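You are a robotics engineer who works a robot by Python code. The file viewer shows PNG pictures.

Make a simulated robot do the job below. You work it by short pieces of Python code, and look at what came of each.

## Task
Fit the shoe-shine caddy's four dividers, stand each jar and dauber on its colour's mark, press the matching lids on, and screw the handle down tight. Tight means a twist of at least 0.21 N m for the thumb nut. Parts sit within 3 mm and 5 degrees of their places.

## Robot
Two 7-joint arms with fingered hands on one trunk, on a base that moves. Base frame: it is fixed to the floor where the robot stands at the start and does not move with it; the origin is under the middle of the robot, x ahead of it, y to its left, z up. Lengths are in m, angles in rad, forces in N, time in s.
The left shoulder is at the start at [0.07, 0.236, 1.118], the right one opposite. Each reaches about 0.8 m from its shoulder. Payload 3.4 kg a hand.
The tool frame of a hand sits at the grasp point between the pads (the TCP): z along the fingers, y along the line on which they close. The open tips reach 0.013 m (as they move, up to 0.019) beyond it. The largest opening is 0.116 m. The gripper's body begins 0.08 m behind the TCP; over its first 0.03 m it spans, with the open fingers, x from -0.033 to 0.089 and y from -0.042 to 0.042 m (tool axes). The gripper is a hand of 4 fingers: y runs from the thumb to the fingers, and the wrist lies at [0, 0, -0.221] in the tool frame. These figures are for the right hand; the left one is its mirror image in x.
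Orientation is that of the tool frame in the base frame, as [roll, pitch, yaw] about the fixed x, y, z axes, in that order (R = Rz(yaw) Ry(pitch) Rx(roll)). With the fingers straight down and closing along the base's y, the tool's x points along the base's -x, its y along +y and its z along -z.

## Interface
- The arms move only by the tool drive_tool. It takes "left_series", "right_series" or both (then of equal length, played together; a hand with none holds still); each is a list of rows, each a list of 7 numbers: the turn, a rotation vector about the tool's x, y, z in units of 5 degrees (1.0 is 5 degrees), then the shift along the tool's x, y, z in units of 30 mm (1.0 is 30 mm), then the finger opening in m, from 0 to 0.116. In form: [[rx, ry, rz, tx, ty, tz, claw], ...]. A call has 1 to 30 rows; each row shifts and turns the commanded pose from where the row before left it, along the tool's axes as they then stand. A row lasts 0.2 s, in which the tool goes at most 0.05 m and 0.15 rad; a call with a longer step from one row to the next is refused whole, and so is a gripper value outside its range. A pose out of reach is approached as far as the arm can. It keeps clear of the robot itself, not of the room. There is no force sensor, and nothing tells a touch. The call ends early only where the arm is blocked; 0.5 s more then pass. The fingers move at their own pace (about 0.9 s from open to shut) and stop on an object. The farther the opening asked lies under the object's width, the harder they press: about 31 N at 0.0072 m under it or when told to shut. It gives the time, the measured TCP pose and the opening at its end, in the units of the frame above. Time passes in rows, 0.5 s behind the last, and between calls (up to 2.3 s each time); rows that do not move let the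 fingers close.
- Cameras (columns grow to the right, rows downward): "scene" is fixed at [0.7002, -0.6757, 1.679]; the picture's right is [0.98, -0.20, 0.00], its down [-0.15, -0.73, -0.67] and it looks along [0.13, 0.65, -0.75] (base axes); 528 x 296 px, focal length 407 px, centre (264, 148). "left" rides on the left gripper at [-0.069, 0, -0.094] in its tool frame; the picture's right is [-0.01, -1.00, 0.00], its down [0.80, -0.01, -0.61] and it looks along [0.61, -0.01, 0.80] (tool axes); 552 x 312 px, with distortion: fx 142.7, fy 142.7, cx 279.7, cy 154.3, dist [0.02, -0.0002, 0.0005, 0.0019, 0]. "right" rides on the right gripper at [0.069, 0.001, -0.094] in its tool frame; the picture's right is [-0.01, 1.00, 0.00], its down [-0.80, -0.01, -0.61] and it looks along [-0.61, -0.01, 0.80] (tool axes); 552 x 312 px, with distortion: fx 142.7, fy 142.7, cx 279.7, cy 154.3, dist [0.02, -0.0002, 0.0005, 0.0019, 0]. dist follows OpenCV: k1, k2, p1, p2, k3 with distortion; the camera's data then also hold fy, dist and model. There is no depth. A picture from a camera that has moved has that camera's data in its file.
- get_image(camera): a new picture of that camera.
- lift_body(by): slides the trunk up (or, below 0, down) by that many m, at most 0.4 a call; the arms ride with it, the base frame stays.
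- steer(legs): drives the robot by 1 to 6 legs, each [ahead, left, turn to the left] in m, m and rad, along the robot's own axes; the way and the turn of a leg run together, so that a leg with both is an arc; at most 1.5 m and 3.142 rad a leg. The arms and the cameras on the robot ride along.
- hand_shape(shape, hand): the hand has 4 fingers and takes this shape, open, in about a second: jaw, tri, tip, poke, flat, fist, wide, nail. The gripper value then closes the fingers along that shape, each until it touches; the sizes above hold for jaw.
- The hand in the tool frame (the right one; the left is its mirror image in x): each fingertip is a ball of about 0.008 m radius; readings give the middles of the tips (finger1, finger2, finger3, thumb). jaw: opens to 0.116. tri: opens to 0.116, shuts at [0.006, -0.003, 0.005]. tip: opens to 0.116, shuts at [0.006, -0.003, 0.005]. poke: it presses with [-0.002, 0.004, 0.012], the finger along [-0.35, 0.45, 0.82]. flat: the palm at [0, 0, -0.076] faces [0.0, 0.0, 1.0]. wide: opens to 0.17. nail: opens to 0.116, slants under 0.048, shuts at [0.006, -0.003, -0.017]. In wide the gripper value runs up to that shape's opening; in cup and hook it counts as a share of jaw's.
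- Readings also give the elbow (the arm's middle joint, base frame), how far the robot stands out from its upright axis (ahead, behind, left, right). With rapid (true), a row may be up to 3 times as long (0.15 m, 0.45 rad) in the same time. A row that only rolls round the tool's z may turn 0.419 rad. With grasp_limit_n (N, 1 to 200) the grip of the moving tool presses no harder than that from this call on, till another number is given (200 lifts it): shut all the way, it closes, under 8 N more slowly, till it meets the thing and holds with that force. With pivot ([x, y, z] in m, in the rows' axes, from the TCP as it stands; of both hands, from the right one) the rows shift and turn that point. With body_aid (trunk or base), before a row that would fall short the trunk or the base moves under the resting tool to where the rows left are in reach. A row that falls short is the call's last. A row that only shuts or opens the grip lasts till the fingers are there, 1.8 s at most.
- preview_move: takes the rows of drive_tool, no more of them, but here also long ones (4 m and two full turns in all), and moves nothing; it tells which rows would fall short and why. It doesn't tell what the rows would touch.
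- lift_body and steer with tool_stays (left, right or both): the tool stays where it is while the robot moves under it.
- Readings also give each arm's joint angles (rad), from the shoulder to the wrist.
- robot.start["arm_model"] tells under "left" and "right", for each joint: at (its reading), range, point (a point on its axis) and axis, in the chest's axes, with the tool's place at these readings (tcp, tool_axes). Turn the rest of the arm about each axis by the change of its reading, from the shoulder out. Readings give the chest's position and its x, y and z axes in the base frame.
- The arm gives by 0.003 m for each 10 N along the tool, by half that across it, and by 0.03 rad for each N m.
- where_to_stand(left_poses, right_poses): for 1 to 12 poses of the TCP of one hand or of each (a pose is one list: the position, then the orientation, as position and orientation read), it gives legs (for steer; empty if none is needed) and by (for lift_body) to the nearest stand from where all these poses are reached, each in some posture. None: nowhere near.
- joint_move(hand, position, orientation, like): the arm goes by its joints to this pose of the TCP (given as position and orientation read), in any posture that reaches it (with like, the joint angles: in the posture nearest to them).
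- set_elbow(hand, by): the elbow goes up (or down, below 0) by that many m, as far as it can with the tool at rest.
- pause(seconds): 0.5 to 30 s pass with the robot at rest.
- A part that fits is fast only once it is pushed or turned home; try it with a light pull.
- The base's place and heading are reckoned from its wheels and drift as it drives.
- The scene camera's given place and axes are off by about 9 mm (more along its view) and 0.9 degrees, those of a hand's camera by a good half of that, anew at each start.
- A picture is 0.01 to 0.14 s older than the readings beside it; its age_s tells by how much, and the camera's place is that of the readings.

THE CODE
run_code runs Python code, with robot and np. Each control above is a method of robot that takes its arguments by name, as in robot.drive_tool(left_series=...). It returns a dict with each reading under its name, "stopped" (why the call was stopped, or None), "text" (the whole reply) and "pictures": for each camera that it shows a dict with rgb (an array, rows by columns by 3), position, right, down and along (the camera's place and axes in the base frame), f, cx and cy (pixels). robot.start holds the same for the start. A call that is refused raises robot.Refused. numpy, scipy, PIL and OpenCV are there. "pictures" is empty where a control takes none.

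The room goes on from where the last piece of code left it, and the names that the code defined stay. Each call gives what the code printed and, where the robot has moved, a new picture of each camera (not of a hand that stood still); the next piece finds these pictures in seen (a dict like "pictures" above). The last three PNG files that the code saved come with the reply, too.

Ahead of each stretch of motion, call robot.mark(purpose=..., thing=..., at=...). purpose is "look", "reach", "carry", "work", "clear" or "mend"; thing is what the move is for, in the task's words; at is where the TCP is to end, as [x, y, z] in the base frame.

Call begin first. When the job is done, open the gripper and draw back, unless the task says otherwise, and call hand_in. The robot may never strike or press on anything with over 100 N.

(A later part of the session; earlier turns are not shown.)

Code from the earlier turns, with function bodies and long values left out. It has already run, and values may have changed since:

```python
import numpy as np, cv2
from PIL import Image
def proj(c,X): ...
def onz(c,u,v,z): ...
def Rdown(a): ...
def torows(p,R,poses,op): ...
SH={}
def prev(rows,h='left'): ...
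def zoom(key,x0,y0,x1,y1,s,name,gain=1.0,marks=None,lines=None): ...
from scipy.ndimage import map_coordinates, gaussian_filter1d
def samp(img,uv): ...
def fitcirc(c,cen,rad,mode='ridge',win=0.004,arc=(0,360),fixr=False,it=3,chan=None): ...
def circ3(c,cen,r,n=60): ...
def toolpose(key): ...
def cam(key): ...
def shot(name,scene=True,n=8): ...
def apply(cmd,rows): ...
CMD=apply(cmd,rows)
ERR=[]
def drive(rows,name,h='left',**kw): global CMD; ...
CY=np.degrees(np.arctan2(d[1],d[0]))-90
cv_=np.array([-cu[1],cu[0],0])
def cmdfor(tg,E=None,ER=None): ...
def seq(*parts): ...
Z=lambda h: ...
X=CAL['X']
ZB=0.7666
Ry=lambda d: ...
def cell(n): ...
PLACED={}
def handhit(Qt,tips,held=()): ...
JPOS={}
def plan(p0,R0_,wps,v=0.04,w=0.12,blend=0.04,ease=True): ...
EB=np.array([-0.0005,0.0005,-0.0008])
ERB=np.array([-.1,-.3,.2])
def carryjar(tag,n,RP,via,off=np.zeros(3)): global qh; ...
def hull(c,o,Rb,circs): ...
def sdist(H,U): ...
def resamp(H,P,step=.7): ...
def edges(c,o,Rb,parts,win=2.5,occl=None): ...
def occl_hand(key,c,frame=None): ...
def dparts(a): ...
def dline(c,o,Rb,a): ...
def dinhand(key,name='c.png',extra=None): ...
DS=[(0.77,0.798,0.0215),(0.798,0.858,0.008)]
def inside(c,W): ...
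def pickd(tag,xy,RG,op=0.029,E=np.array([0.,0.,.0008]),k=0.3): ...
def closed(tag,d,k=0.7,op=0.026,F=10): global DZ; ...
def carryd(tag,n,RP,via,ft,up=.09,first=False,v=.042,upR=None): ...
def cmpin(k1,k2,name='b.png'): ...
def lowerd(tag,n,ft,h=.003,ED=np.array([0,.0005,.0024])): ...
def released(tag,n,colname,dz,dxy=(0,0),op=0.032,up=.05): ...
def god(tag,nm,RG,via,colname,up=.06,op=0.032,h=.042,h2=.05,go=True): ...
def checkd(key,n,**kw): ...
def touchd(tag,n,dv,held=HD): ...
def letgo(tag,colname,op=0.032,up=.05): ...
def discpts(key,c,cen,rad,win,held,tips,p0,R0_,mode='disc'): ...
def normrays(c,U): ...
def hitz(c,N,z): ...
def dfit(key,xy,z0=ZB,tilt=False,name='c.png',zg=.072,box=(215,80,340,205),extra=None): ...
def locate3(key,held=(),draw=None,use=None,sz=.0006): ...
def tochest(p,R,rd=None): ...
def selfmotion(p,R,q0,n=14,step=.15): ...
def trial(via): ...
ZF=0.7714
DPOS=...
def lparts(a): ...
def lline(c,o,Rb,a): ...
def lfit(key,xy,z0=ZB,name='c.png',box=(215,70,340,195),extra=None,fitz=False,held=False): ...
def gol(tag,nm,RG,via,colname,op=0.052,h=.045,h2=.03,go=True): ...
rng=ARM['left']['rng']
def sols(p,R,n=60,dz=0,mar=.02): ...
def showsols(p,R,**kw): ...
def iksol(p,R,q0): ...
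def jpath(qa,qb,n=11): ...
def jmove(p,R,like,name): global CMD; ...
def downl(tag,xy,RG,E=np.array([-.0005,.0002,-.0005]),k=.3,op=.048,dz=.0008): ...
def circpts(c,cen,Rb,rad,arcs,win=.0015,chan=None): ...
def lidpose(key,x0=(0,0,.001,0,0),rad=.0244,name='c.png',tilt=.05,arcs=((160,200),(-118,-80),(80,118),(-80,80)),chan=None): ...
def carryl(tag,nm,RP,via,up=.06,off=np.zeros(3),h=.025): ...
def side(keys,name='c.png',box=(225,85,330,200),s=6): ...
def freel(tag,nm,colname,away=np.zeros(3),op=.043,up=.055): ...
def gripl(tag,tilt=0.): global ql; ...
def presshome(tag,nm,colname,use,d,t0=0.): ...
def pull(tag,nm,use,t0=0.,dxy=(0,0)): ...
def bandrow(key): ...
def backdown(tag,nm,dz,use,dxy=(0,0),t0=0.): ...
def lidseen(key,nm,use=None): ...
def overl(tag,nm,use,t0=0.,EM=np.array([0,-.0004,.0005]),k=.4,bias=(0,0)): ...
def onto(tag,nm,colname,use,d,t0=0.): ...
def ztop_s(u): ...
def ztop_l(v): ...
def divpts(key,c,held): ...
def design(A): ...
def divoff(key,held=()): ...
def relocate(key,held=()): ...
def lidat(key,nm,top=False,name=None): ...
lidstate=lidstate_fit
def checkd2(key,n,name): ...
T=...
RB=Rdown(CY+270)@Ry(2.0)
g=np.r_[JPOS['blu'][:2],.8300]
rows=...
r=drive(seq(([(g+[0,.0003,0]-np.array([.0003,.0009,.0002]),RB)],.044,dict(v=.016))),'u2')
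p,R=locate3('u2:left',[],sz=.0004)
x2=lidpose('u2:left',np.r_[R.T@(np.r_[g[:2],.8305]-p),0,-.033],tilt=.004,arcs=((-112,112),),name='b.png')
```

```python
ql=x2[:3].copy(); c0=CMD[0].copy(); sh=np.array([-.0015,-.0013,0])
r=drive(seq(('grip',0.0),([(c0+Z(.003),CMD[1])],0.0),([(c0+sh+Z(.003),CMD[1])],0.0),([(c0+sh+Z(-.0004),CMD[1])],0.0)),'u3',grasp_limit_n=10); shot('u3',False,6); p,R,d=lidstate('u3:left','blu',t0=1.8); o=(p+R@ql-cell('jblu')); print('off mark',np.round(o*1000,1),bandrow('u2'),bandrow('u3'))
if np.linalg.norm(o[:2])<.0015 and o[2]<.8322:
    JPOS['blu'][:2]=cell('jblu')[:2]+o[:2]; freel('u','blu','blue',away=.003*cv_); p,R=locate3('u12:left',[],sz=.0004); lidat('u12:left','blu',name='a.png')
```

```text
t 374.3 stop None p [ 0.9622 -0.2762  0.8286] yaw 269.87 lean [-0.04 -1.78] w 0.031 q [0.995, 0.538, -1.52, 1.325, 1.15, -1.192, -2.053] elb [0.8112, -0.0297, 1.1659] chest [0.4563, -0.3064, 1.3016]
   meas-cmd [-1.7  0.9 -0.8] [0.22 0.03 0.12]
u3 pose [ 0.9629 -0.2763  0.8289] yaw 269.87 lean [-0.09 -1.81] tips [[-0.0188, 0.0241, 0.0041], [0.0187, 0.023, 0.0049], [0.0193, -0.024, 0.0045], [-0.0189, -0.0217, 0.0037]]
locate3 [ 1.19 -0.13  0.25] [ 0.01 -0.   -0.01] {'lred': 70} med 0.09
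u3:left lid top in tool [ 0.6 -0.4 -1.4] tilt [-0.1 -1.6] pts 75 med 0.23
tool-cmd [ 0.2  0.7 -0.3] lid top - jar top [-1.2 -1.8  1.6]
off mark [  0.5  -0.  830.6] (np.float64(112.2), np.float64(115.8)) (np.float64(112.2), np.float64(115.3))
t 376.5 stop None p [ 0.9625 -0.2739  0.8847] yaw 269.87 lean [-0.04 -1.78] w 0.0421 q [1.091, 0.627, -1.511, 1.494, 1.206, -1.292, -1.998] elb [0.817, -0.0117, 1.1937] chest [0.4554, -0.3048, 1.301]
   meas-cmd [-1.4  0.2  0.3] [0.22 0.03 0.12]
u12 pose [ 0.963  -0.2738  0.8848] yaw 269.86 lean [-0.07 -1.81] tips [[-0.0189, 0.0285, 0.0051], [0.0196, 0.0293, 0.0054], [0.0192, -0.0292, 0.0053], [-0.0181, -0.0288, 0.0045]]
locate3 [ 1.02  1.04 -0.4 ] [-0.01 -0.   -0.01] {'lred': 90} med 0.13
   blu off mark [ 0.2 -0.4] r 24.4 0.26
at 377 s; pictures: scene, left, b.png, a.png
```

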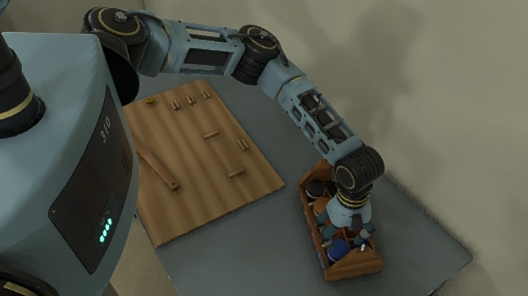

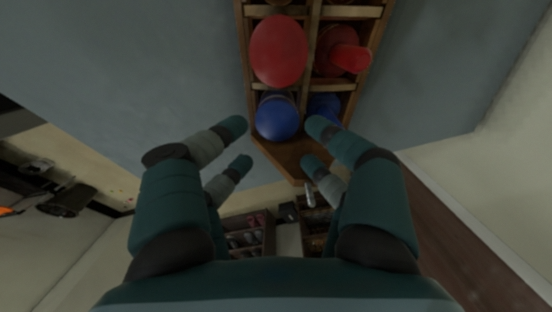

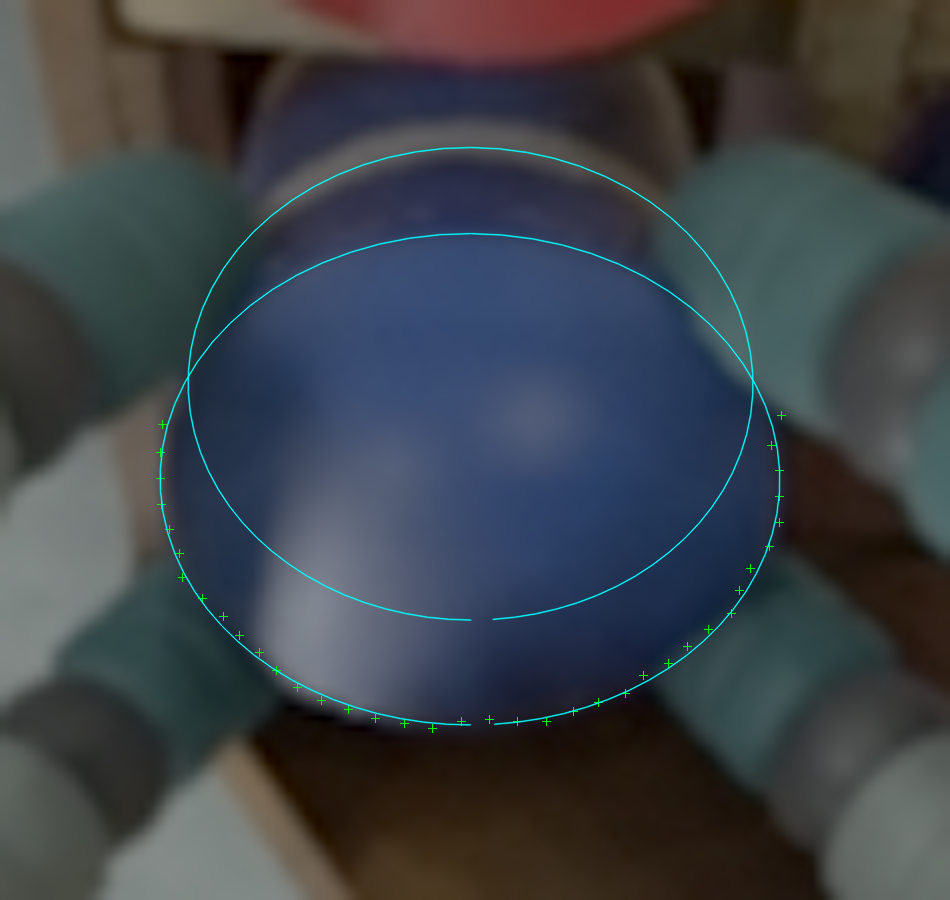

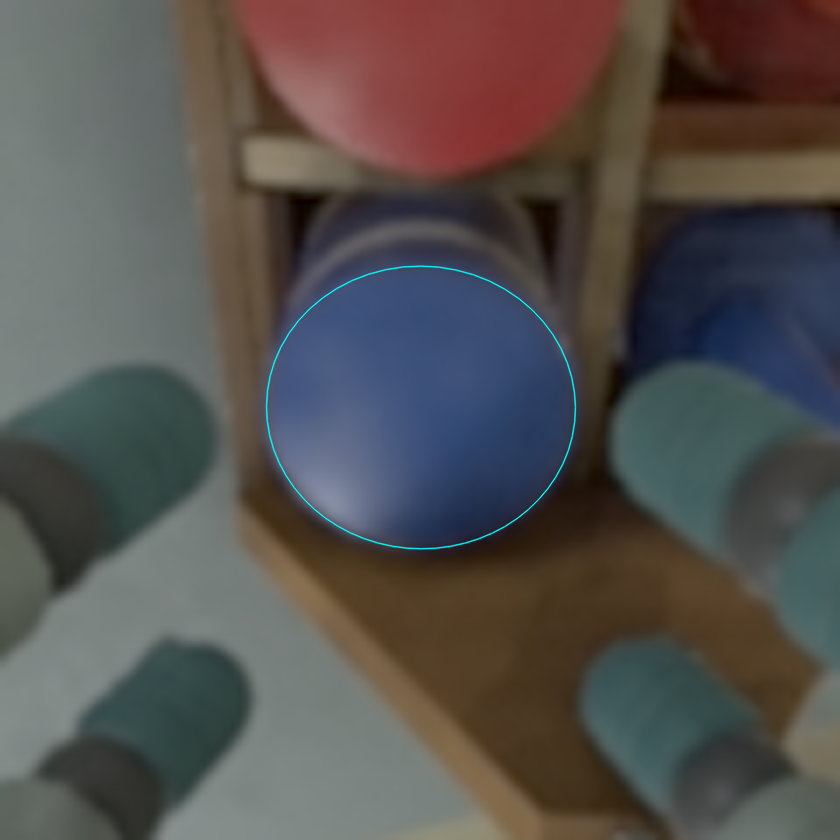

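```python
def tile(key,P,half=30,s=6,lines=None,gain=1.5):
    c=cam(key); u,v=proj(c,P)[0]; x0=int(np.clip(u-half,0,552-2*half)); y0=int(np.clip(v-half,0,312-2*half)); a=zoom(key,x0,y0,x0+2*half,y0+2*half,s,'a.png',gain,lines=lines)
    cv2.putText(a,key[:-5],(4,16),0,.55,(255,255,255),1); return a
def grid2(T,n,name):
    while len(T)%n: T.append(T[0]*0)
    Image.fromarray(np.vstack([np.hstack(T[i:i+n]) for i in range(0,len(T),n)])).save(name)
def visible(P,maxd=.25):
    out=[]
    for k in SH:
        if k.endswith(':left') and 'read' in SH[k] and 'left_position' in SH[k]['read']:
            try: c=cam(k)
            except Exception: continue
            d=np.array(P)-c['position']; uv=proj(c,P)[0]
            if d@c['along']>.02 and np.linalg.norm(d)<maxd and 10<uv[0]<542 and 8<uv[1]<245:
                p0,R0_=toolpose(k); S=np.array(P)+(c['position']-np.array(P))*np.linspace(0,.9,100)[:,None]
                if not handhit((S-p0)@R0_,SH[k]['read']['left_fingertips']).any(): out.append((round(float(np.linalg.norm(d)),3),k[:-5]))
    return sorted(out)
for nm in('h1','h2','nut1','nut2','stLt','stRt'): print(nm,visible(X[nm],.3)[:30])
grid2([tile(k+':left',X['h2'],36,6) for k in('q1','q2')]+[tile('s1:left',X['h2'],36,6),tile('h3b:left',X['nut2'],36,6),tile('k2:left',X['nut2'],36,6),tile('r2:left',X['nut1'],36,6)],3,'b.png')
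```

```text
h1 [(0.24, 'd3'), (0.241, 'd2'), (0.251, 'g2'), (0.251, 'g3'), (0.27, 'd1'), (0.282, 'c2'), (0.282, 'g1'), (0.285, 'c1')]
h2 [(0.095, 'q2'), (0.096, 'q3'), (0.137, 'q1'), (0.212, 'g2'), (0.212, 'g3'), (0.24, 'f1'), (0.248, 'g1'), (0.267, 'j3'), (0.271, 'j2'), (0.278, 'j3a'), (0.292, 'j1')]
nut1 [(0.231, 'r2'), (0.231, 'r3'), (0.25, 'g3'), (0.251, 'r1'), (0.296, 'f2'), (0.3, 'f3')]
nut2 [(0.125, 'd2'), (0.125, 'd3'), (0.145, 'h2'), (0.145, 'h3'), (0.145, 'h3b'), (0.156, 'k2'), (0.158, 'k3'), (0.159, 'c2'), (0.161, 'c1'), (0.177, 'k3a'), (0.178, 'd1'), (0.197, 'k1'), (0.202, 'n2'), (0.203, 'n3'), (0.215, 'h1'), (0.235, 'n1'), (0.263, 'a3')]
stLt [(0.125, 's4'), (0.131, 's12'), (0.132, 'f4'), (0.134, 'f7'), (0.152, 'k7'), (0.154, 'k4'), (0.176, 't1'), (0.18, 'g4'), (0.181, 'g7'), (0.183, 'a1'), (0.204, 'm7'), (0.206, 'l4'), (0.208, 'l7'), (0.217, 'e11'), (0.247, 'j1')]
stRt [(0.126, 'u1'), (0.131, 'q12'), (0.133, 'u12'), (0.138, 'i7'), (0.15, 'j4'), (0.151, 'j7'), (0.177, 'h7'), (0.178, 'h4'), (0.18, 'p12'), (0.201, 'n4'), (0.203, 'n7'), (0.203, 'o7')]
at 377 s; pictures: a.png, b.png
```

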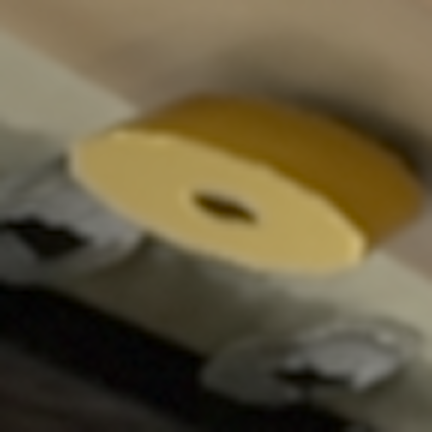

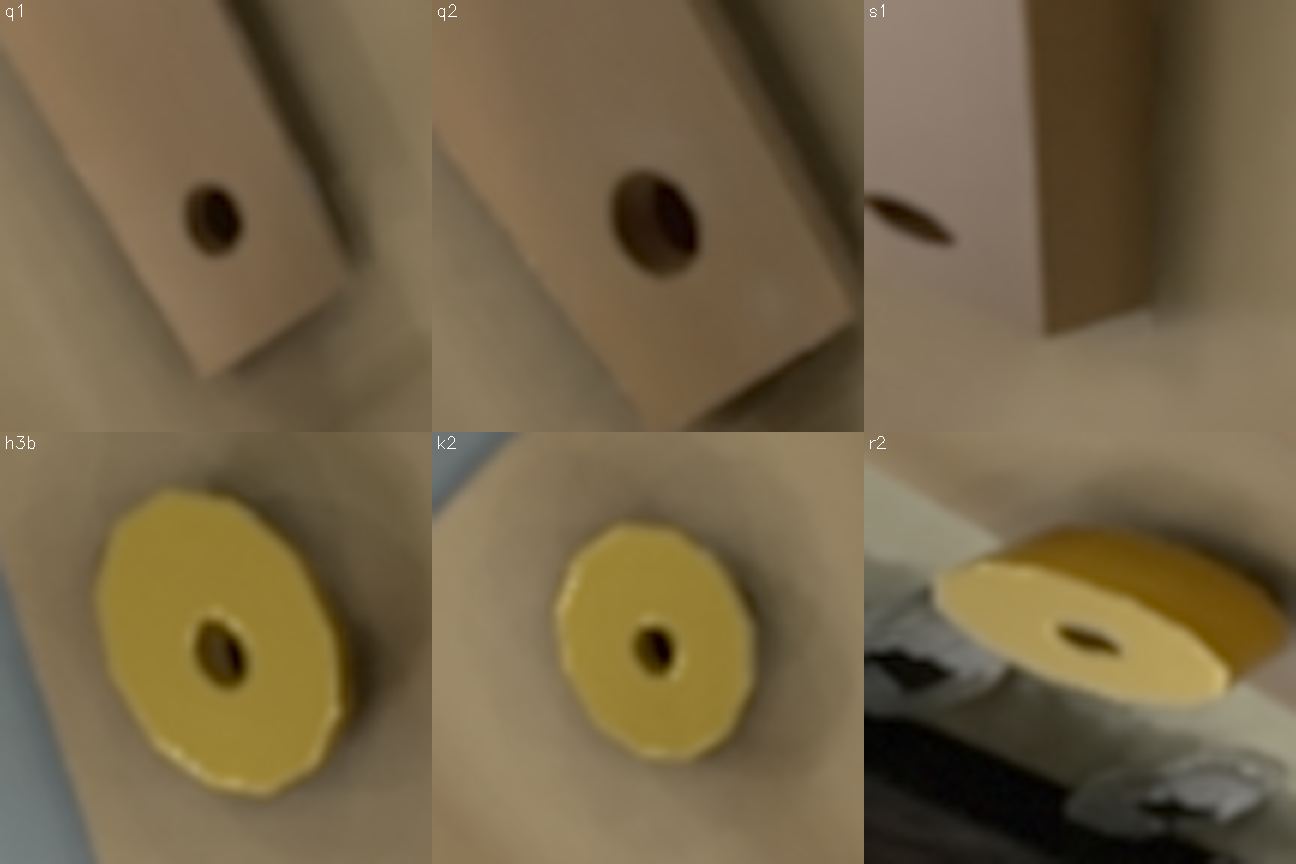

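```python
ST={'L':np.array([.9946,-.0606]),'R':np.array([.9934,-.3146])}; SA=np.array([.003,.886,.908])
def sparts(a): return [[(a[1],a[0]),(a[2],a[0])]]
def sline(c,xy,a): return [np.vstack([h,h[:1]]) for h in [hull(c,np.r_[xy,0],np.eye(3),p)[0] for p in sparts(a)]]
VR=['u1','q12','u12','i7','j4','j7','h7','p12','n4','o7']; VL=['s4','s12','f4','f7','k7','k4','t1','g7','m7','l4']
T=[tile(k+':left',np.r_[ST['R'],.897],22,7,sline(cam(k+':left'),ST['R'],SA)) for k in VR]+[tile(k+':left',np.r_[ST['L'],.897],22,7,sline(cam(k+':left'),ST['L'],SA)) for k in VL]
grid2(T,5,'b.png')
```

```text
at 377 s; pictures: a.png, b.png
```

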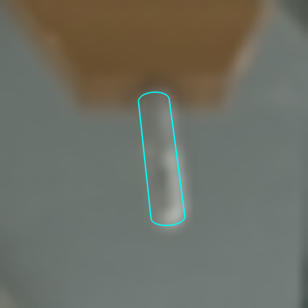

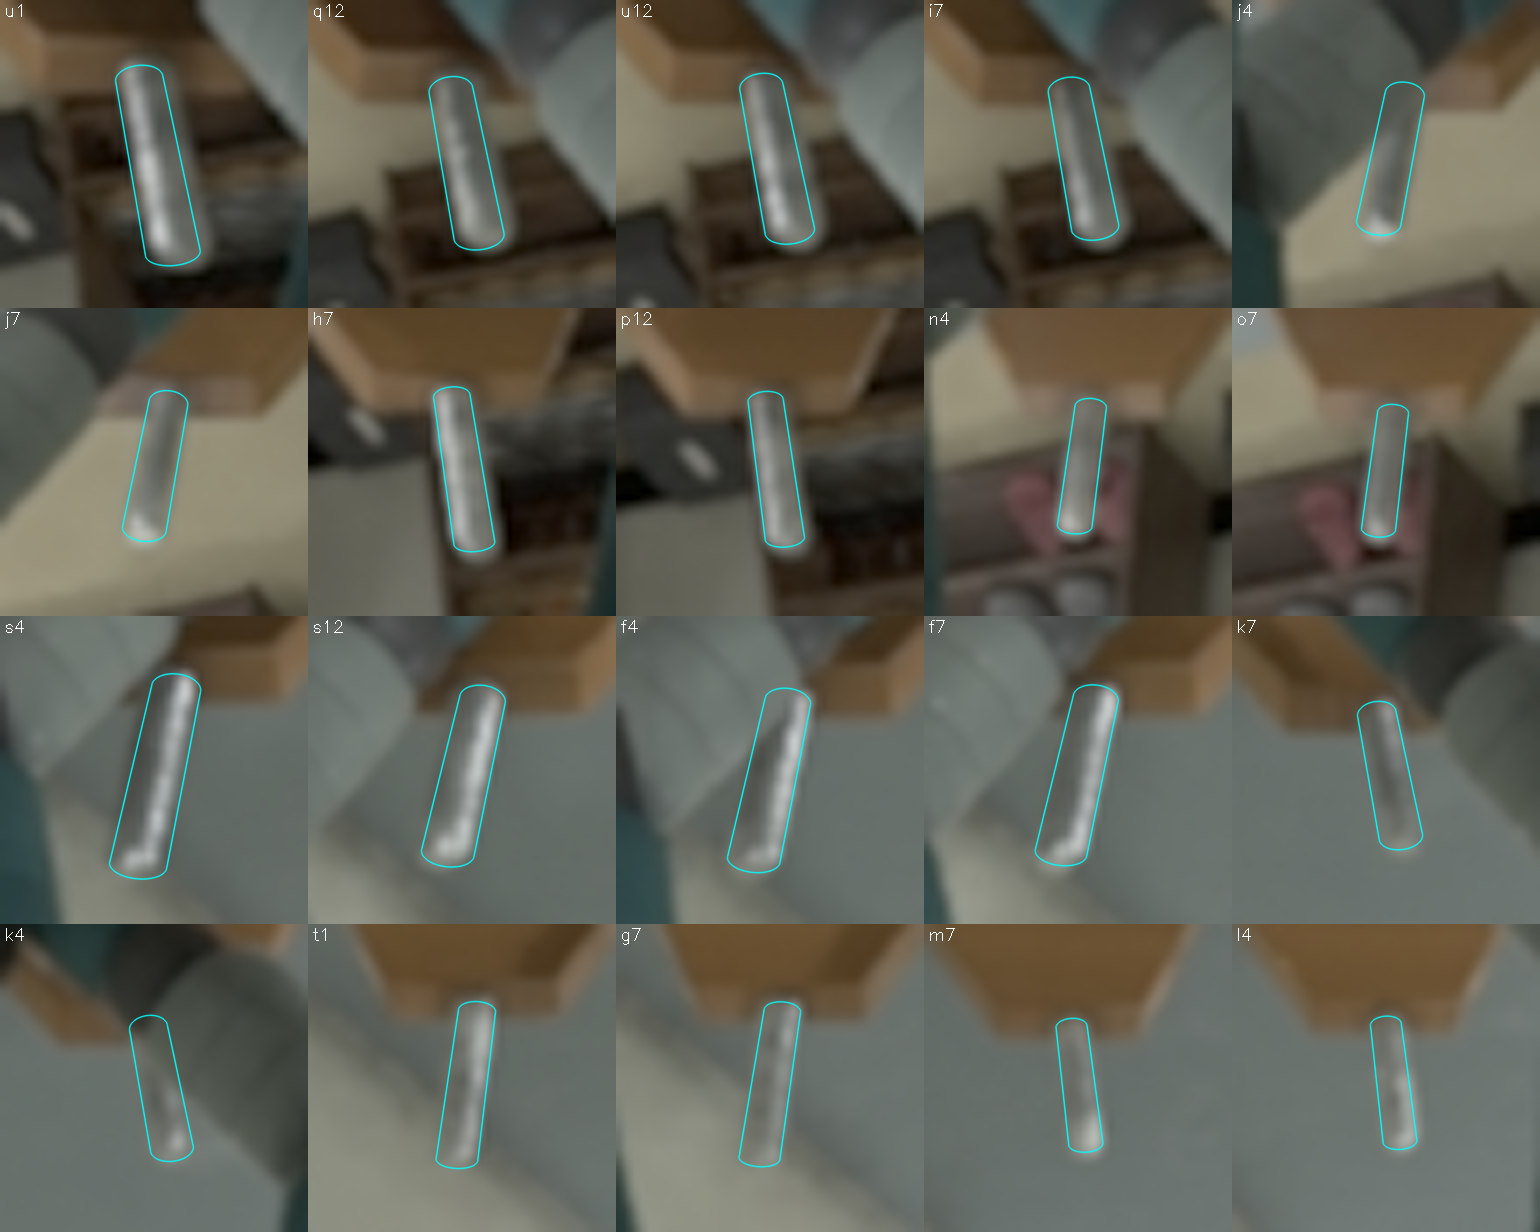

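```python
ST={'L':np.array([.9947,-.0607]),'R':np.array([.9937,-.3147])}
H1=X['h1'][:2].copy(); H2=X['h2'][:2].copy(); hd=(H2-H1)/np.linalg.norm(H2-H1); HY=np.degrees(np.arctan2(hd[1],hd[0]))%360; print(HY,np.linalg.norm(H2-H1))
g=np.r_[H1+.066*hd,ZB+.0155]; RG=Rdown(HY); G=cmdfor((g+Z(.04),RG),EB,np.zeros(3))
rows=seq(([(np.array([0.92,-0.22,0.925]),Rdown(272)),(np.array([0.62,0.10,0.87]),Rdown(293)),(G[0]+Z(.02),RG),G],.046,dict(v=.044,w=.135,blend=.04))); print(len(rows)); r=prev(rows)
r=prev(rows+torows(*G,plan(*G,[(g,RG)],v=.02),.046)+torows(g,RG,plan(g,RG,[(g+Z(.07),RG)],v=.03),0.))
for nm,p_,yaw in[('handle',g,HY),('nut1',np.r_[.4907,.062,.782],290),('nut2',np.r_[.5432,.3865,.782],300)]:
    for dz in(0,-.05):
        print(nm,dz); o=[s for s in sols(p_,Rdown(yaw),40,dz=dz) if s[0][5]<0 and s[0][2]<0]; o.sort(key=lambda s:-s[2])
        for s in o[:2]: print('  ',np.round(s[0],2),np.round(s[1],2),round(s[2],2))
```

```text
300.257842696764 0.2535634065386156
19
preview: left hand would fall short: row 17 (row 17: joint 3 at its end (1 is at the shoulder); short by 0.006 m and 0.0 rad; another posture of the arm reaches the last pose; with body_aid the robot looks for a place from which the rows are in reach)
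left fingertips at the last pose, as now bent (base frame): [[0.47, 0.187, 0.818], [0.49, 0.154, 0.818], [0.54, 0.183, 0.818], [0.521, 0.215, 0.818]]
preview: left hand would fall short: row 17 (row 17: joint 3 at its end (1 is at the shoulder); short by 0.006 m and 0.0 rad; another posture of the arm reaches the last pose; with body_aid the robot looks for a place from which the rows are in reach)
left fingertips at the last pose, as now bent (base frame): [[0.47, 0.188, 0.847], [0.489, 0.155, 0.847], [0.539, 0.184, 0.847], [0.521, 0.216, 0.847]]
handle 0
   [-0.13  1.59 -1.87  1.76 -1.22 -0.46  0.38] [0.63 0.18 1.28] 0.7
   [ 0.32  1.59 -2.31  1.76 -1.22 -0.45  0.37] [0.63 0.18 1.28] 0.25
handle -0.05
   [ 0.46  1.85 -2.38  1.92 -1.32 -0.33  0.29] [0.6  0.18 1.29] 0.19
   [ 0.6   1.9  -2.47  1.92 -1.32 -0.27  0.24] [0.58 0.18 1.3 ] 0.09
nut1 0
   [-1.11  1.45 -0.81  2.07 -0.62 -0.64 -0.55] [0.61 0.18 1.26] 0.04
   [ 0.52  1.43 -2.53  2.06 -0.66 -0.75 -0.33] [0.65 0.17 1.24] 0.04
nut1 -0.05
   [-0.47  1.64 -1.56  2.24 -0.72 -0.74 -0.4 ] [0.64 0.18 1.24] 0.27
   [ 0.54  1.7  -2.52  2.24 -0.69 -0.67 -0.52] [0.62 0.18 1.25] 0.04
nut2 0
   [-0.16  1.27 -2.11  0.67 -2.13 -0.82  1.71] [0.61 0.16 1.2 ] 0.46
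   [-0.14  1.26 -2.15  0.67 -2.1  -0.83  1.7 ] [0.61 0.16 1.2 ] 0.42
nut2 -0.05
   [-0.64  1.51 -1.46  0.95 -2.3  -0.75  1.65] [0.62 0.18 1.21] 0.51
   [-0.84  1.5  -1.24  0.95 -2.34 -0.74  1.66] [0.62 0.18 1.21] 0.31
at 377 s; pictures: scene
```

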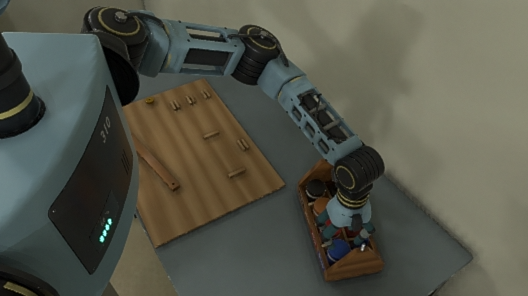

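```python
import inspect
shot('v0')
from PIL import Image
Image.fromarray(np.clip(SH['v0:scene']['rgb'],0,255).astype(np.uint8)).resize((1584,888),Image.BICUBIC).save('s.png')
Image.fromarray(np.clip(SH['v0:left']['rgb'],0,255).astype(np.uint8)).resize((1656,936),Image.BICUBIC).save('l.png')
```

```text
v0 pose [ 0.963  -0.2738  0.8848] yaw 269.86 lean [-0.07 -1.81] tips [[-0.0189, 0.0285, 0.0051], [0.0196, 0.0293, 0.0054], [0.0192, -0.0292, 0.0053], [-0.0181, -0.0288, 0.0045]]
at 377 s; pictures: s.png, l.png
```

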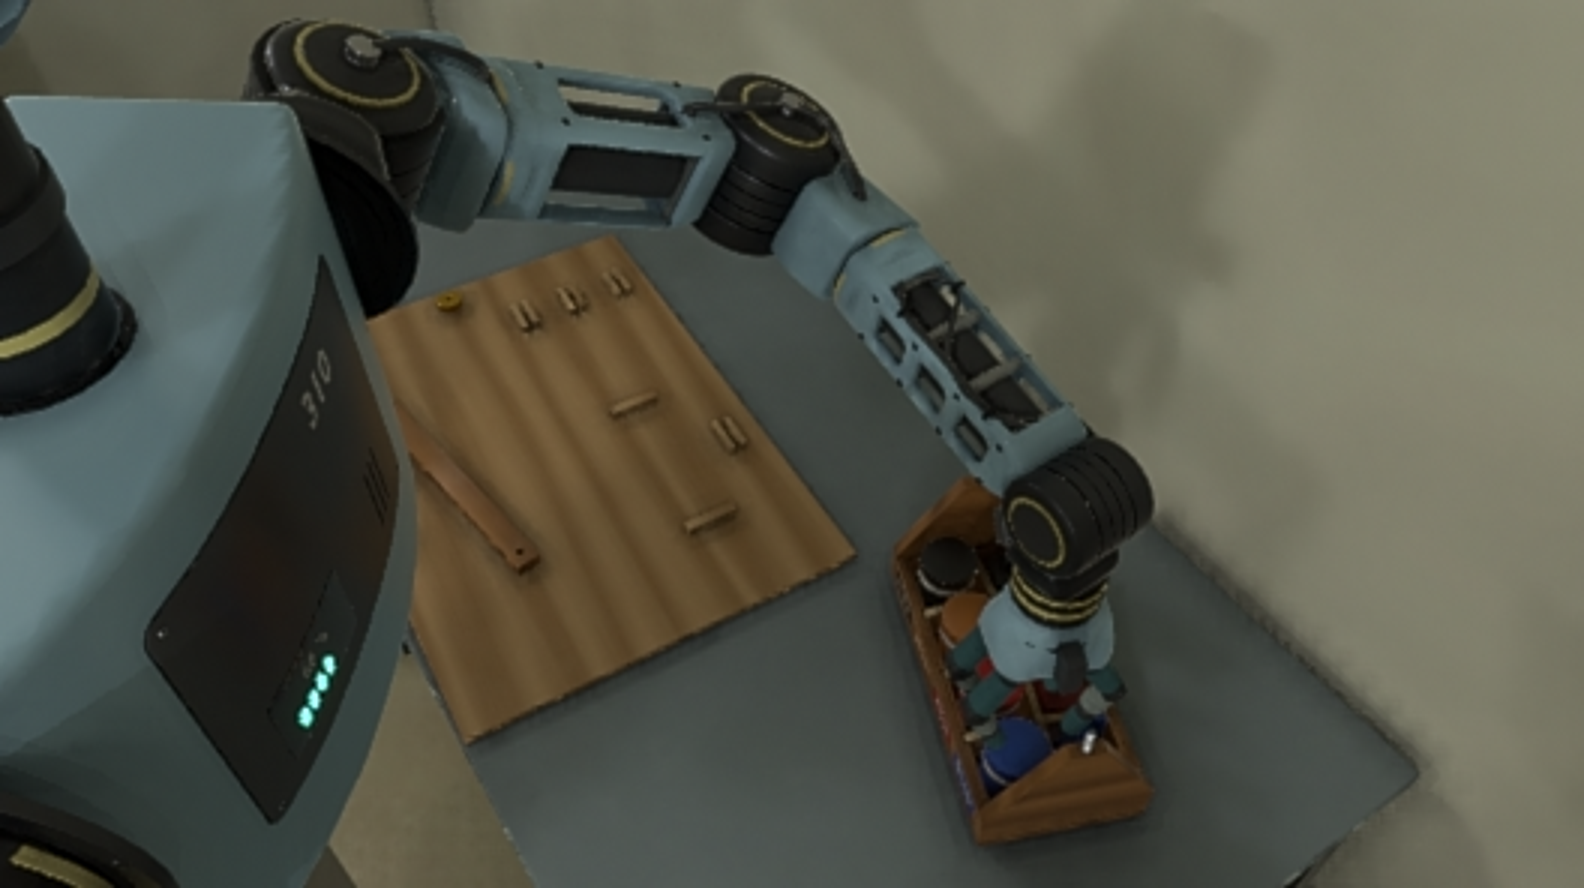

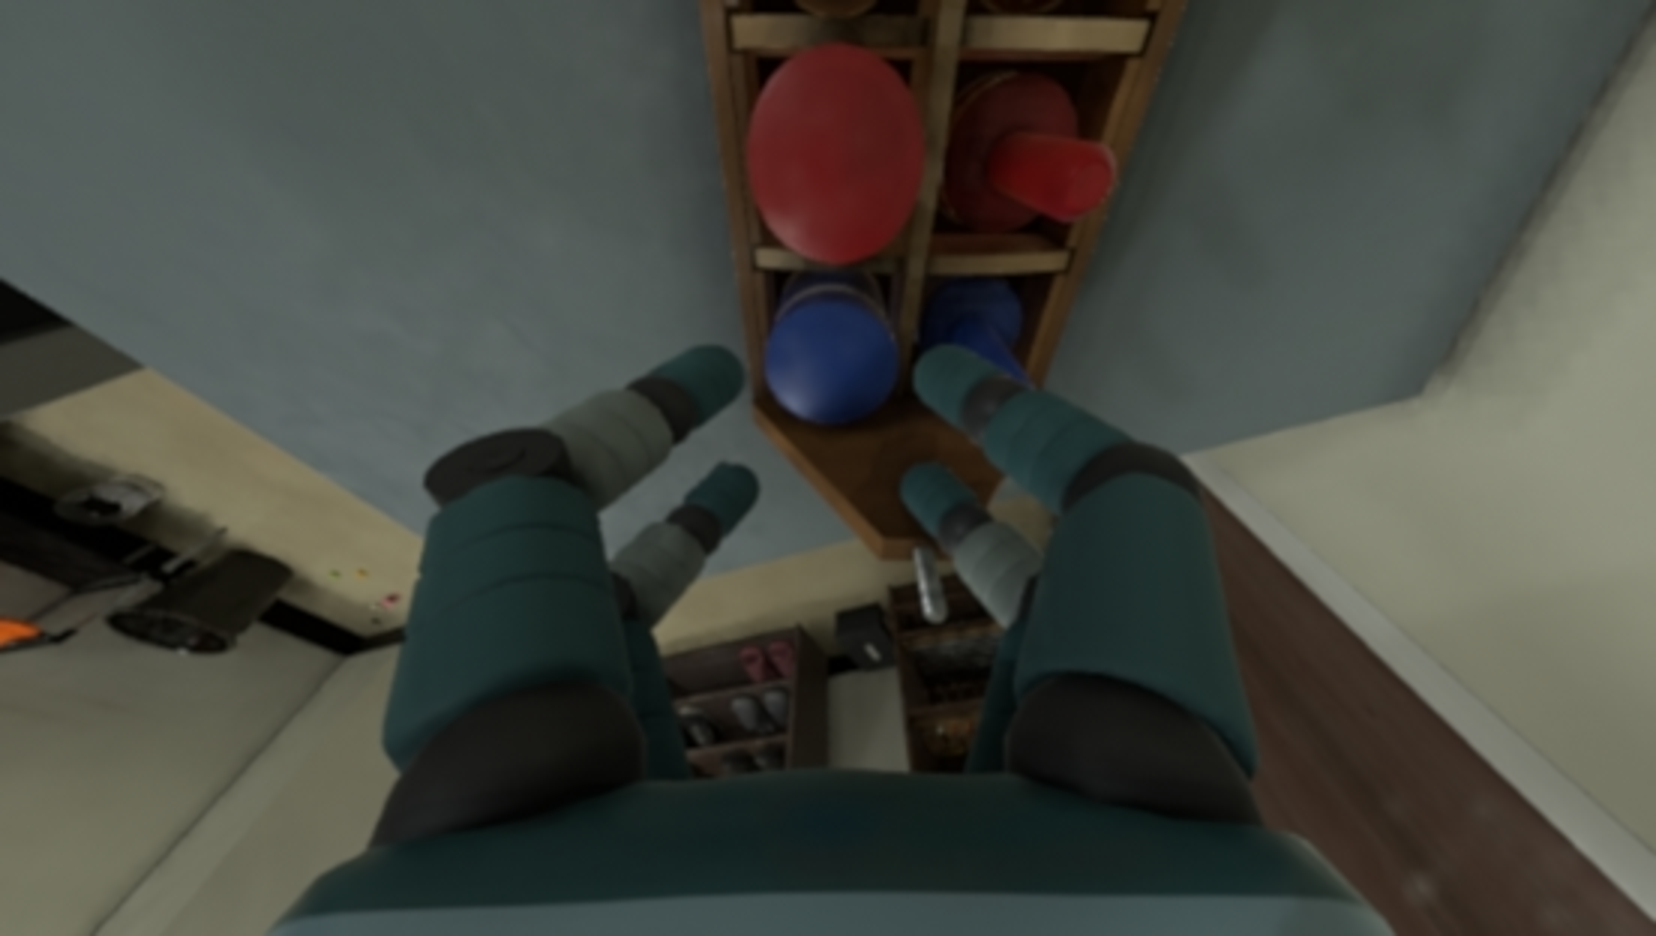

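```python
g=np.r_[(np.array(H1)[:2]+0.066*np.array(hd)[:2]),ZB+0.0155]; print(g,HY,H1,H2,hd)
RH=Rdown(HY)
def tryp(wps,op=.046,**kw):
    rows=seq((wps,op,dict(kw))); print(len(rows)); 
    if len(rows)<=30: prev(rows)
    return rows
A=[((0.93,-0.235,0.925),Rdown(272)),((0.72,0.10,0.87),Rdown(290)),(g+Z(0.06),RH),(g+Z(0.04),RH)]
rA=tryp(A,v=.048,w=.12,blend=.08)
B=[((0.93,-0.235,0.925),Rdown(272)),((0.72,0.05,0.84),Rdown(280)),(g+Z(0.04),RH)]
rB=tryp(B,v=.048,w=.12,blend=.08)
C_=[((0.93,-0.235,0.925),Rdown(272)),((0.76,0.16,0.87),Rdown(290)),(g+Z(0.04),RH)]
rC=tryp(C_,v=.048,w=.12,blend=.1)
```

```text
[0.5053 0.1855 0.7821] 300.257842696764 [0.472  0.2425] [0.5998 0.0235] [ 0.5039 -0.8638]
18
preview: left hand would fall short: row 16 (row 16: joint 3 at its end (1 is at the shoulder); short by 0.004 m and 0.0 rad; another posture of the arm reaches the last pose; with body_aid the robot looks for a place from which the rows are in reach)
left fingertips at the last pose, as now bent (base frame): [[0.47, 0.188, 0.818], [0.489, 0.155, 0.818], [0.539, 0.184, 0.818], [0.521, 0.216, 0.818]]
18
preview: every row is in reach
left fingertips at the last pose, as now bent (base frame): [[0.47, 0.187, 0.818], [0.49, 0.154, 0.818], [0.54, 0.184, 0.818], [0.521, 0.216, 0.818]]
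19
preview: left hand would fall short: row 17 (row 17: joint 3 at its end (1 is at the shoulder); short by 0.009 m and 0.0 rad; another posture of the arm reaches the last pose; with body_aid the robot looks for a place from which the rows are in reach)
left fingertips at the last pose, as now bent (base frame): [[0.47, 0.187, 0.818], [0.489, 0.155, 0.818], [0.539, 0.184, 0.818], [0.521, 0.216, 0.818]]
at 377 s; pictures: scene
```

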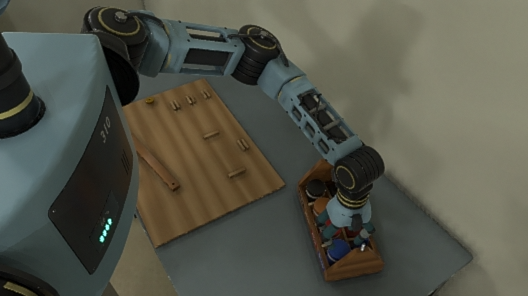

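```python
Bf=[((0.93,-0.235,0.925),Rdown(272)),((0.72,0.05,0.84),Rdown(280)),(g+Z(0.035),RH)]
rB=seq((Bf,.046,dict(v=.048,w=.12,blend=.08)))
c=apply(CMD,rB)
more=torows(*c,[(g,RH),(g+Z(.05),RH),(np.array([0.62,0.10,0.87]),Rdown(290)),(np.array([0.80,-0.02,0.94]),Rdown(280)),(np.array([0.9944,-0.1267,0.95]),Rdown(270)),(np.array([0.9944,-0.1267,0.90]),Rdown(270))],.046)
print(len(rB)); r=prev(rB+more)
print([ (np.round(e*1000,1),np.round(er,2),n) for n,p,e,er in ERR[-12:]])
print(EB,ERB)
```

```text
18
preview: left hand would fall short: row 24 (row 24: joint 1, 2 at its end (1 is at the shoulder); short by 0.014 m and 0.0 rad; another posture of the arm reaches the last pose; with body_aid the robot looks for a place from which the rows are in reach)
left fingertips at the last pose, as now bent (base frame): [[0.965, -0.107, 0.896], [0.965, -0.145, 0.896], [1.023, -0.145, 0.896], [1.023, -0.108, 0.896]]
[(array([-0.6,  0.5, -0.4]), array([-0.11,  0.03, -0.2 ]), 's10'), (array([-2.2,  1.6,  1.1]), array([-0.11, -0.09, -0.2 ]), 's11'), (array([-2.1,  0.5, -1.8]), array([-0.11, -0.09, -0.2 ]), 's12'), (array([0.6, 1.5, 1.7]), array([ 0.29,  0.26, -0.09]), 't1'), (array([0.7, 0.4, 1.3]), array([-0.17,  0.03, -0.14]), 't2'), (array([0.4, 0.4, 1.7]), array([-0.17, -0.03, -0.14]), 't3'), (array([0.4, 1.2, 1.2]), array([-0.17, -0.03, -0.14]), 't4'), (array([-2.5,  0.7,  1.7]), array([-0.06,  0.03, -0.14]), 't5'), (array([-2. ,  1.1, -1. ]), array([0.17, 0.15, 0.17]), 'u1'), (array([-1.1,  1.3, -1.1]), array([0.28, 0.2 , 0.17]), 'u2'), (array([-1.7,  0.9, -0.8]), array([0.22, 0.03, 0.12]), 'u3'), (array([-1.4,  0.2,  0.3]), array([0.22, 0.03, 0.12]), 'u12')]
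[-0.0005  0.0005 -0.0008] [-0.1 -0.3  0.2]
at 377 s; pictures: scene
```

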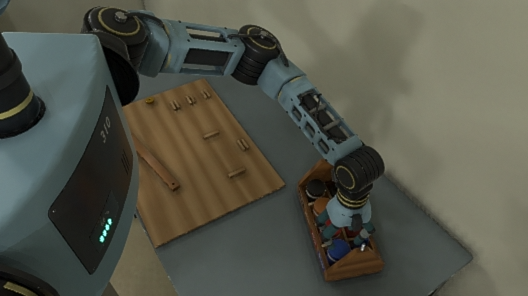

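```python
print(np.round(rng,2))
def pv(poses,start=None,op=.046):
    rows=torows(*CMD,poses,op); r=robot.preview_move(left_series=rows); print(len(rows),r['text'].split('\n')[0]); return r
P=lambda x,y,z,a:(np.array([x,y,z]),Rdown(a))
there=[P(0.93,-0.235,0.925,272),P(0.72,0.05,0.84,280),(g+Z(.035),RH),(g,RH)]
for back in ([(g+Z(.04),RH),P(0.72,0.05,0.85,280),P(0.86,-0.06,0.95,272),P(0.9944,-0.1267,0.95,270),P(0.9944,-0.1267,0.90,270)],
             [(g+Z(.04),RH),P(0.72,0.0,0.87,280),P(0.82,-0.1267,0.94,270),P(0.9944,-0.1267,0.94,270),P(0.9944,-0.1267,0.90,270)],
             [(g+Z(.04),RH),P(0.75,0.15,0.87,290),P(0.9,0.0,0.95,280),P(0.9944,-0.1267,0.95,270),P(0.9944,-0.1267,0.90,270)],
             [(g+Z(.04),RH),P(0.72,0.05,0.85,300),P(0.86,-0.06,0.95,290),P(0.9944,-0.1267,0.95,270),P(0.9944,-0.1267,0.90,270)]):
    pv(there+back)
pv([P(0.97,-0.2,0.95,270),P(0.9944,-0.1267,0.95,270),P(0.9944,-0.1267,0.90,270)])
for q,e,m in sorted(sols([0.9944,-0.1267,0.90],Rdown(270),n=60),key=lambda s:-s[2])[:12]: print(np.round(q,2),np.round(e,2),round(m,2))
```

```text
[[-1.15  2.97]
 [-0.4   2.57]
 [-2.57  2.57]
 [ 0.03  2.51]
 [-2.86  2.86]
 [-2.01  2.01]
 [-3.    3.  ]]
9 left hand would fall short: row 9 (row 9: joint 1, 2 at its end (1 is at the shoulder); short by 0.015 m and 0.0 rad; another posture of the arm reaches the last pose; with body_aid the robot looks for a place from which the rows are in reach)
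9 every row is in reach
9 left hand would fall short: row 9 (row 9: joint 1, 2 at its end (1 is at the shoulder); short by 0.015 m and 0.0 rad; another posture of the arm reaches the last pose; with body_aid the robot looks for a place from which the rows are in reach)
9 left hand would fall short: row 9 (row 9: joint 1, 2 at its end (1 is at the shoulder); short by 0.015 m and 0.0 rad; another posture of the arm reaches the last pose; with body_aid the robot looks for a place from which the rows are in reach)
3 every row is in reach
[ 1.26  0.96 -1.71  1.54 -1.75  1.18  0.87] [0.79 0.07 1.24] 0.83
[ 1.33  0.95 -1.8   1.54  1.43 -1.14 -2.26] [0.8  0.07 1.25] 0.74
[ 1.3   0.95 -1.75  1.54  1.41 -1.16 -2.27] [0.8  0.07 1.25] 0.74
[ 1.15  0.96 -1.55  1.54  1.33 -1.24 -2.28] [0.79 0.07 1.23] 0.72
[ 0.92  0.94 -1.24  1.54 -1.94  1.35  0.82] [0.77 0.07 1.2 ] 0.65
[ 0.66  0.85 -0.87  1.54  1.02 -1.5  -2.4 ] [0.76 0.06 1.16] 0.5
[ 0.59  0.8  -0.75  1.54  0.95 -1.56 -2.43] [0.75 0.05 1.14] 0.45
[ 0.49  0.71 -0.57  1.54 -2.31  1.64  0.65] [0.74 0.04 1.12] 0.37
[ 1.61  0.87 -2.21  1.54  1.63 -0.97 -2.26] [0.81 0.05 1.29] 0.36
[ 0.46  0.66 -0.5   1.54  0.78 -1.67 -2.53] [0.73 0.03 1.11] 0.34
[ 0.45  0.65 -0.48  1.54  0.76 -1.68 -2.54] [0.73 0.03 1.11] 0.33
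[ 1.64  0.86 -2.25  1.54  1.65 -0.95 -2.26] [0.82 0.05 1.3 ] 0.32
at 377 s; pictures: scene
```

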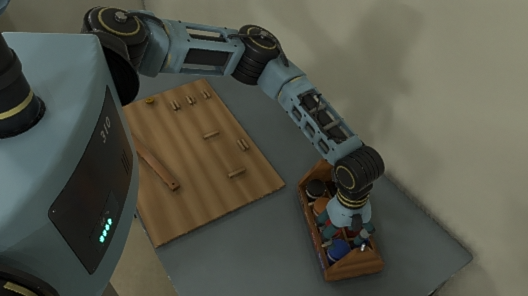

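```python
robot.mark(purpose='reach',thing='handle',at=[float(a) for a in g])
Bf=[((0.93,-0.235,0.925),Rdown(272)),((0.72,0.05,0.845),Rdown(280)),(g+Z(0.035),RH)]
rB=seq((Bf,.046,dict(v=.048,w=.12,blend=.08)))
r=prev(rB)
if 'every row' in r['text']:
    drive(rB,'v1'); shot('v1')
    Image.fromarray(np.clip(SH['v1:left']['rgb'],0,255).astype(np.uint8)).resize((1656,936),Image.BICUBIC).save('l.png')
```

```text
preview: every row is in reach
left fingertips at the last pose, as now bent (base frame): [[0.47, 0.188, 0.813], [0.489, 0.155, 0.813], [0.54, 0.184, 0.813], [0.521, 0.216, 0.813]]
t 381.5 stop None p [0.5042 0.1846 0.8187] yaw 300.13 lean [ 0.11 -0.14] w 0.0456 q [0.55, 1.822, -2.463, 1.885, -1.314, -0.335, 0.297] elb [0.5988, 0.1793, 1.3291] chest [0.4535, -0.304, 1.2978]
   meas-cmd [-1.1 -0.9  1.6] [-0.14 -0.11 -0.13]
v1 pose [0.5046 0.1853 0.8189] yaw 300.09 lean [ 0.13 -0.11] tips [[-0.0188, 0.0311, 0.0046], [0.0191, 0.0307, 0.0058], [0.0193, -0.0311, 0.0046], [-0.0182, -0.0309, 0.0048]]
at 382 s; pictures: scene, left, l.png
```

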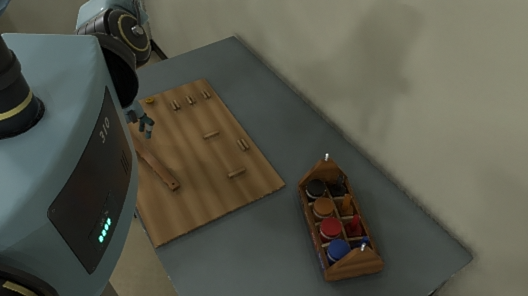

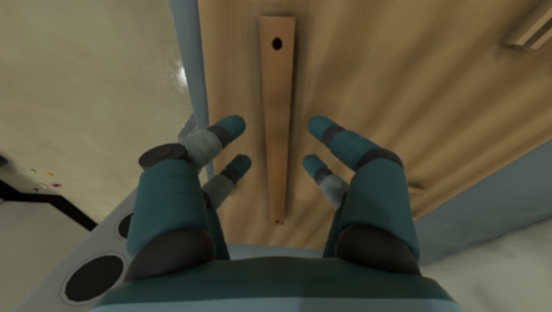

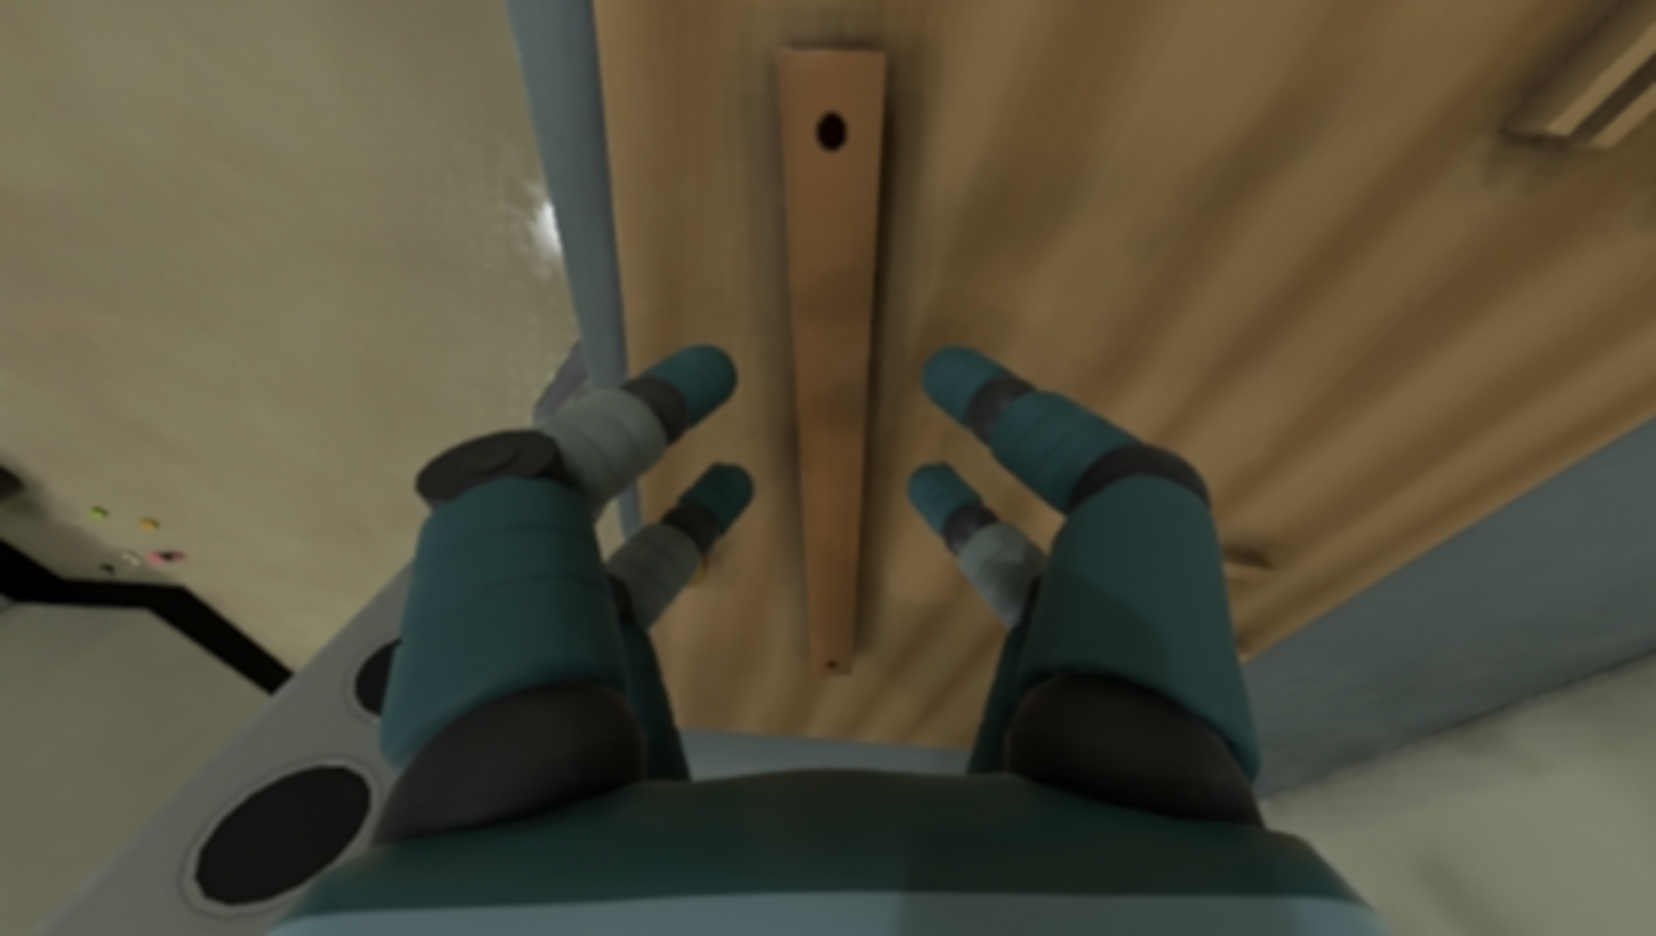

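```python
k='v1:left'; c=cam(k); p,R=toolpose(k); ZH=0.782
h1,r1,e1,n1=fitcirc(c,[H1[0],H1[1],ZH],0.0042,mode='edge',win=0.003,chan=[1,1,1]); print(h1,r1,e1,n1)
# far hole: darkest spot
def darkspot(c,uv,h=4):
    u,v=int(uv[0]),int(uv[1]); a=np.asarray(c['rgb'],float).sum(2)[v-h:v+h+1,u-h:u+h+1]; w=np.clip(np.median(a)-a-15,0,None)
    yy,xx=np.mgrid[v-h:v+h+1,u-h:u+h+1]; return (w*(xx+.5)).sum()/w.sum(),(w*(yy+.5)).sum()/w.sum()
uv=proj(c,[H2[0],H2[1],ZH])[0]; print(uv); d=darkspot(c,uv,3); print(d, onz(c,*d,ZH))
print('in tool',R.T@(h1-p),R.T@(onz(c,*d,ZH)-p))
def baredges(c,A,B,z,hw=0.012,ss=None,win=0.004):
    A=np.array(A[:2]);B=np.array(B[:2]); d=(B-A)/np.linalg.norm(B-A); n=np.array([-d[1],d[0]]); out=[]
    for s in (np.arange(-0.01,0.262,0.008) if ss is None else ss):
        row=[s]
        for sg in(-1,1):
            t=sg*hw+np.linspace(-win,win,41); G=np.c_[A+s*d+t[:,None]*n,np.full(41,z)]
            V=samp(c['rgb'],proj(c,G)).reshape(41,3); f=V[:,0]-V[:,1]*1.0
            gq=-sg*gaussian_filter1d(f,3,order=1,mode='nearest'); j=gq[1:-1].argmax()+1; den=min(gq[j-1]-2*gq[j]+gq[j+1],-1e-9)
            row.append(t[j]+np.clip(.5*(gq[j-1]-gq[j+1])/den,-1,1)*(t[1]-t[0]))
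        out.append(row)
    return np.array(out)
E=baredges(c,H1,H2,ZH); print(np.round(np.c_[E[:,0],(E[:,1]+E[:,2])/2,E[:,2]-E[:,1]]*1000,1)[::2])
grid2([tile(k,h1,22,10,[circ3(c,h1,r1)],1.2),tile(k,[H2[0],H2[1],ZH],22,10,[circ3(c,[H2[0],H2[1],ZH],r1)],1.2)],2,'a.png')
```

```text
[0.4718 0.2426 0.782 ] 0.0034200995024312925 5.558963659426665e-05 72
[277.5708 221.6743]
(np.float64(277.32611968385396), np.float64(221.54591644712082)) [0.5992 0.0236 0.782 ]
in tool [-0.0661 -0.0003  0.0367] [ 0.1872 -0.0007  0.0374]
[[-10.   -0.1  23.7]
 [  6.   -0.1  23.6]
 [ 22.   -0.1  23.8]
 [ 38.   -0.1  23.8]
 [ 54.   -0.2  23.4]
 [ 70.   -0.1  23.8]
 [ 86.   -0.3  24. ]
 [102.   -0.1  24.1]
 [118.   -0.   23.4]
 [134.   -0.4  23.4]
 [150.   -0.2  23.7]
 [166.   -0.3  23.7]
 [182.   -0.5  23.8]
 [198.   -0.5  24.7]
 [214.   -0.5  23.1]
 [230.   -0.1  24.9]
 [246.   -0.4  23.3]]
at 382 s; pictures: a.png
```

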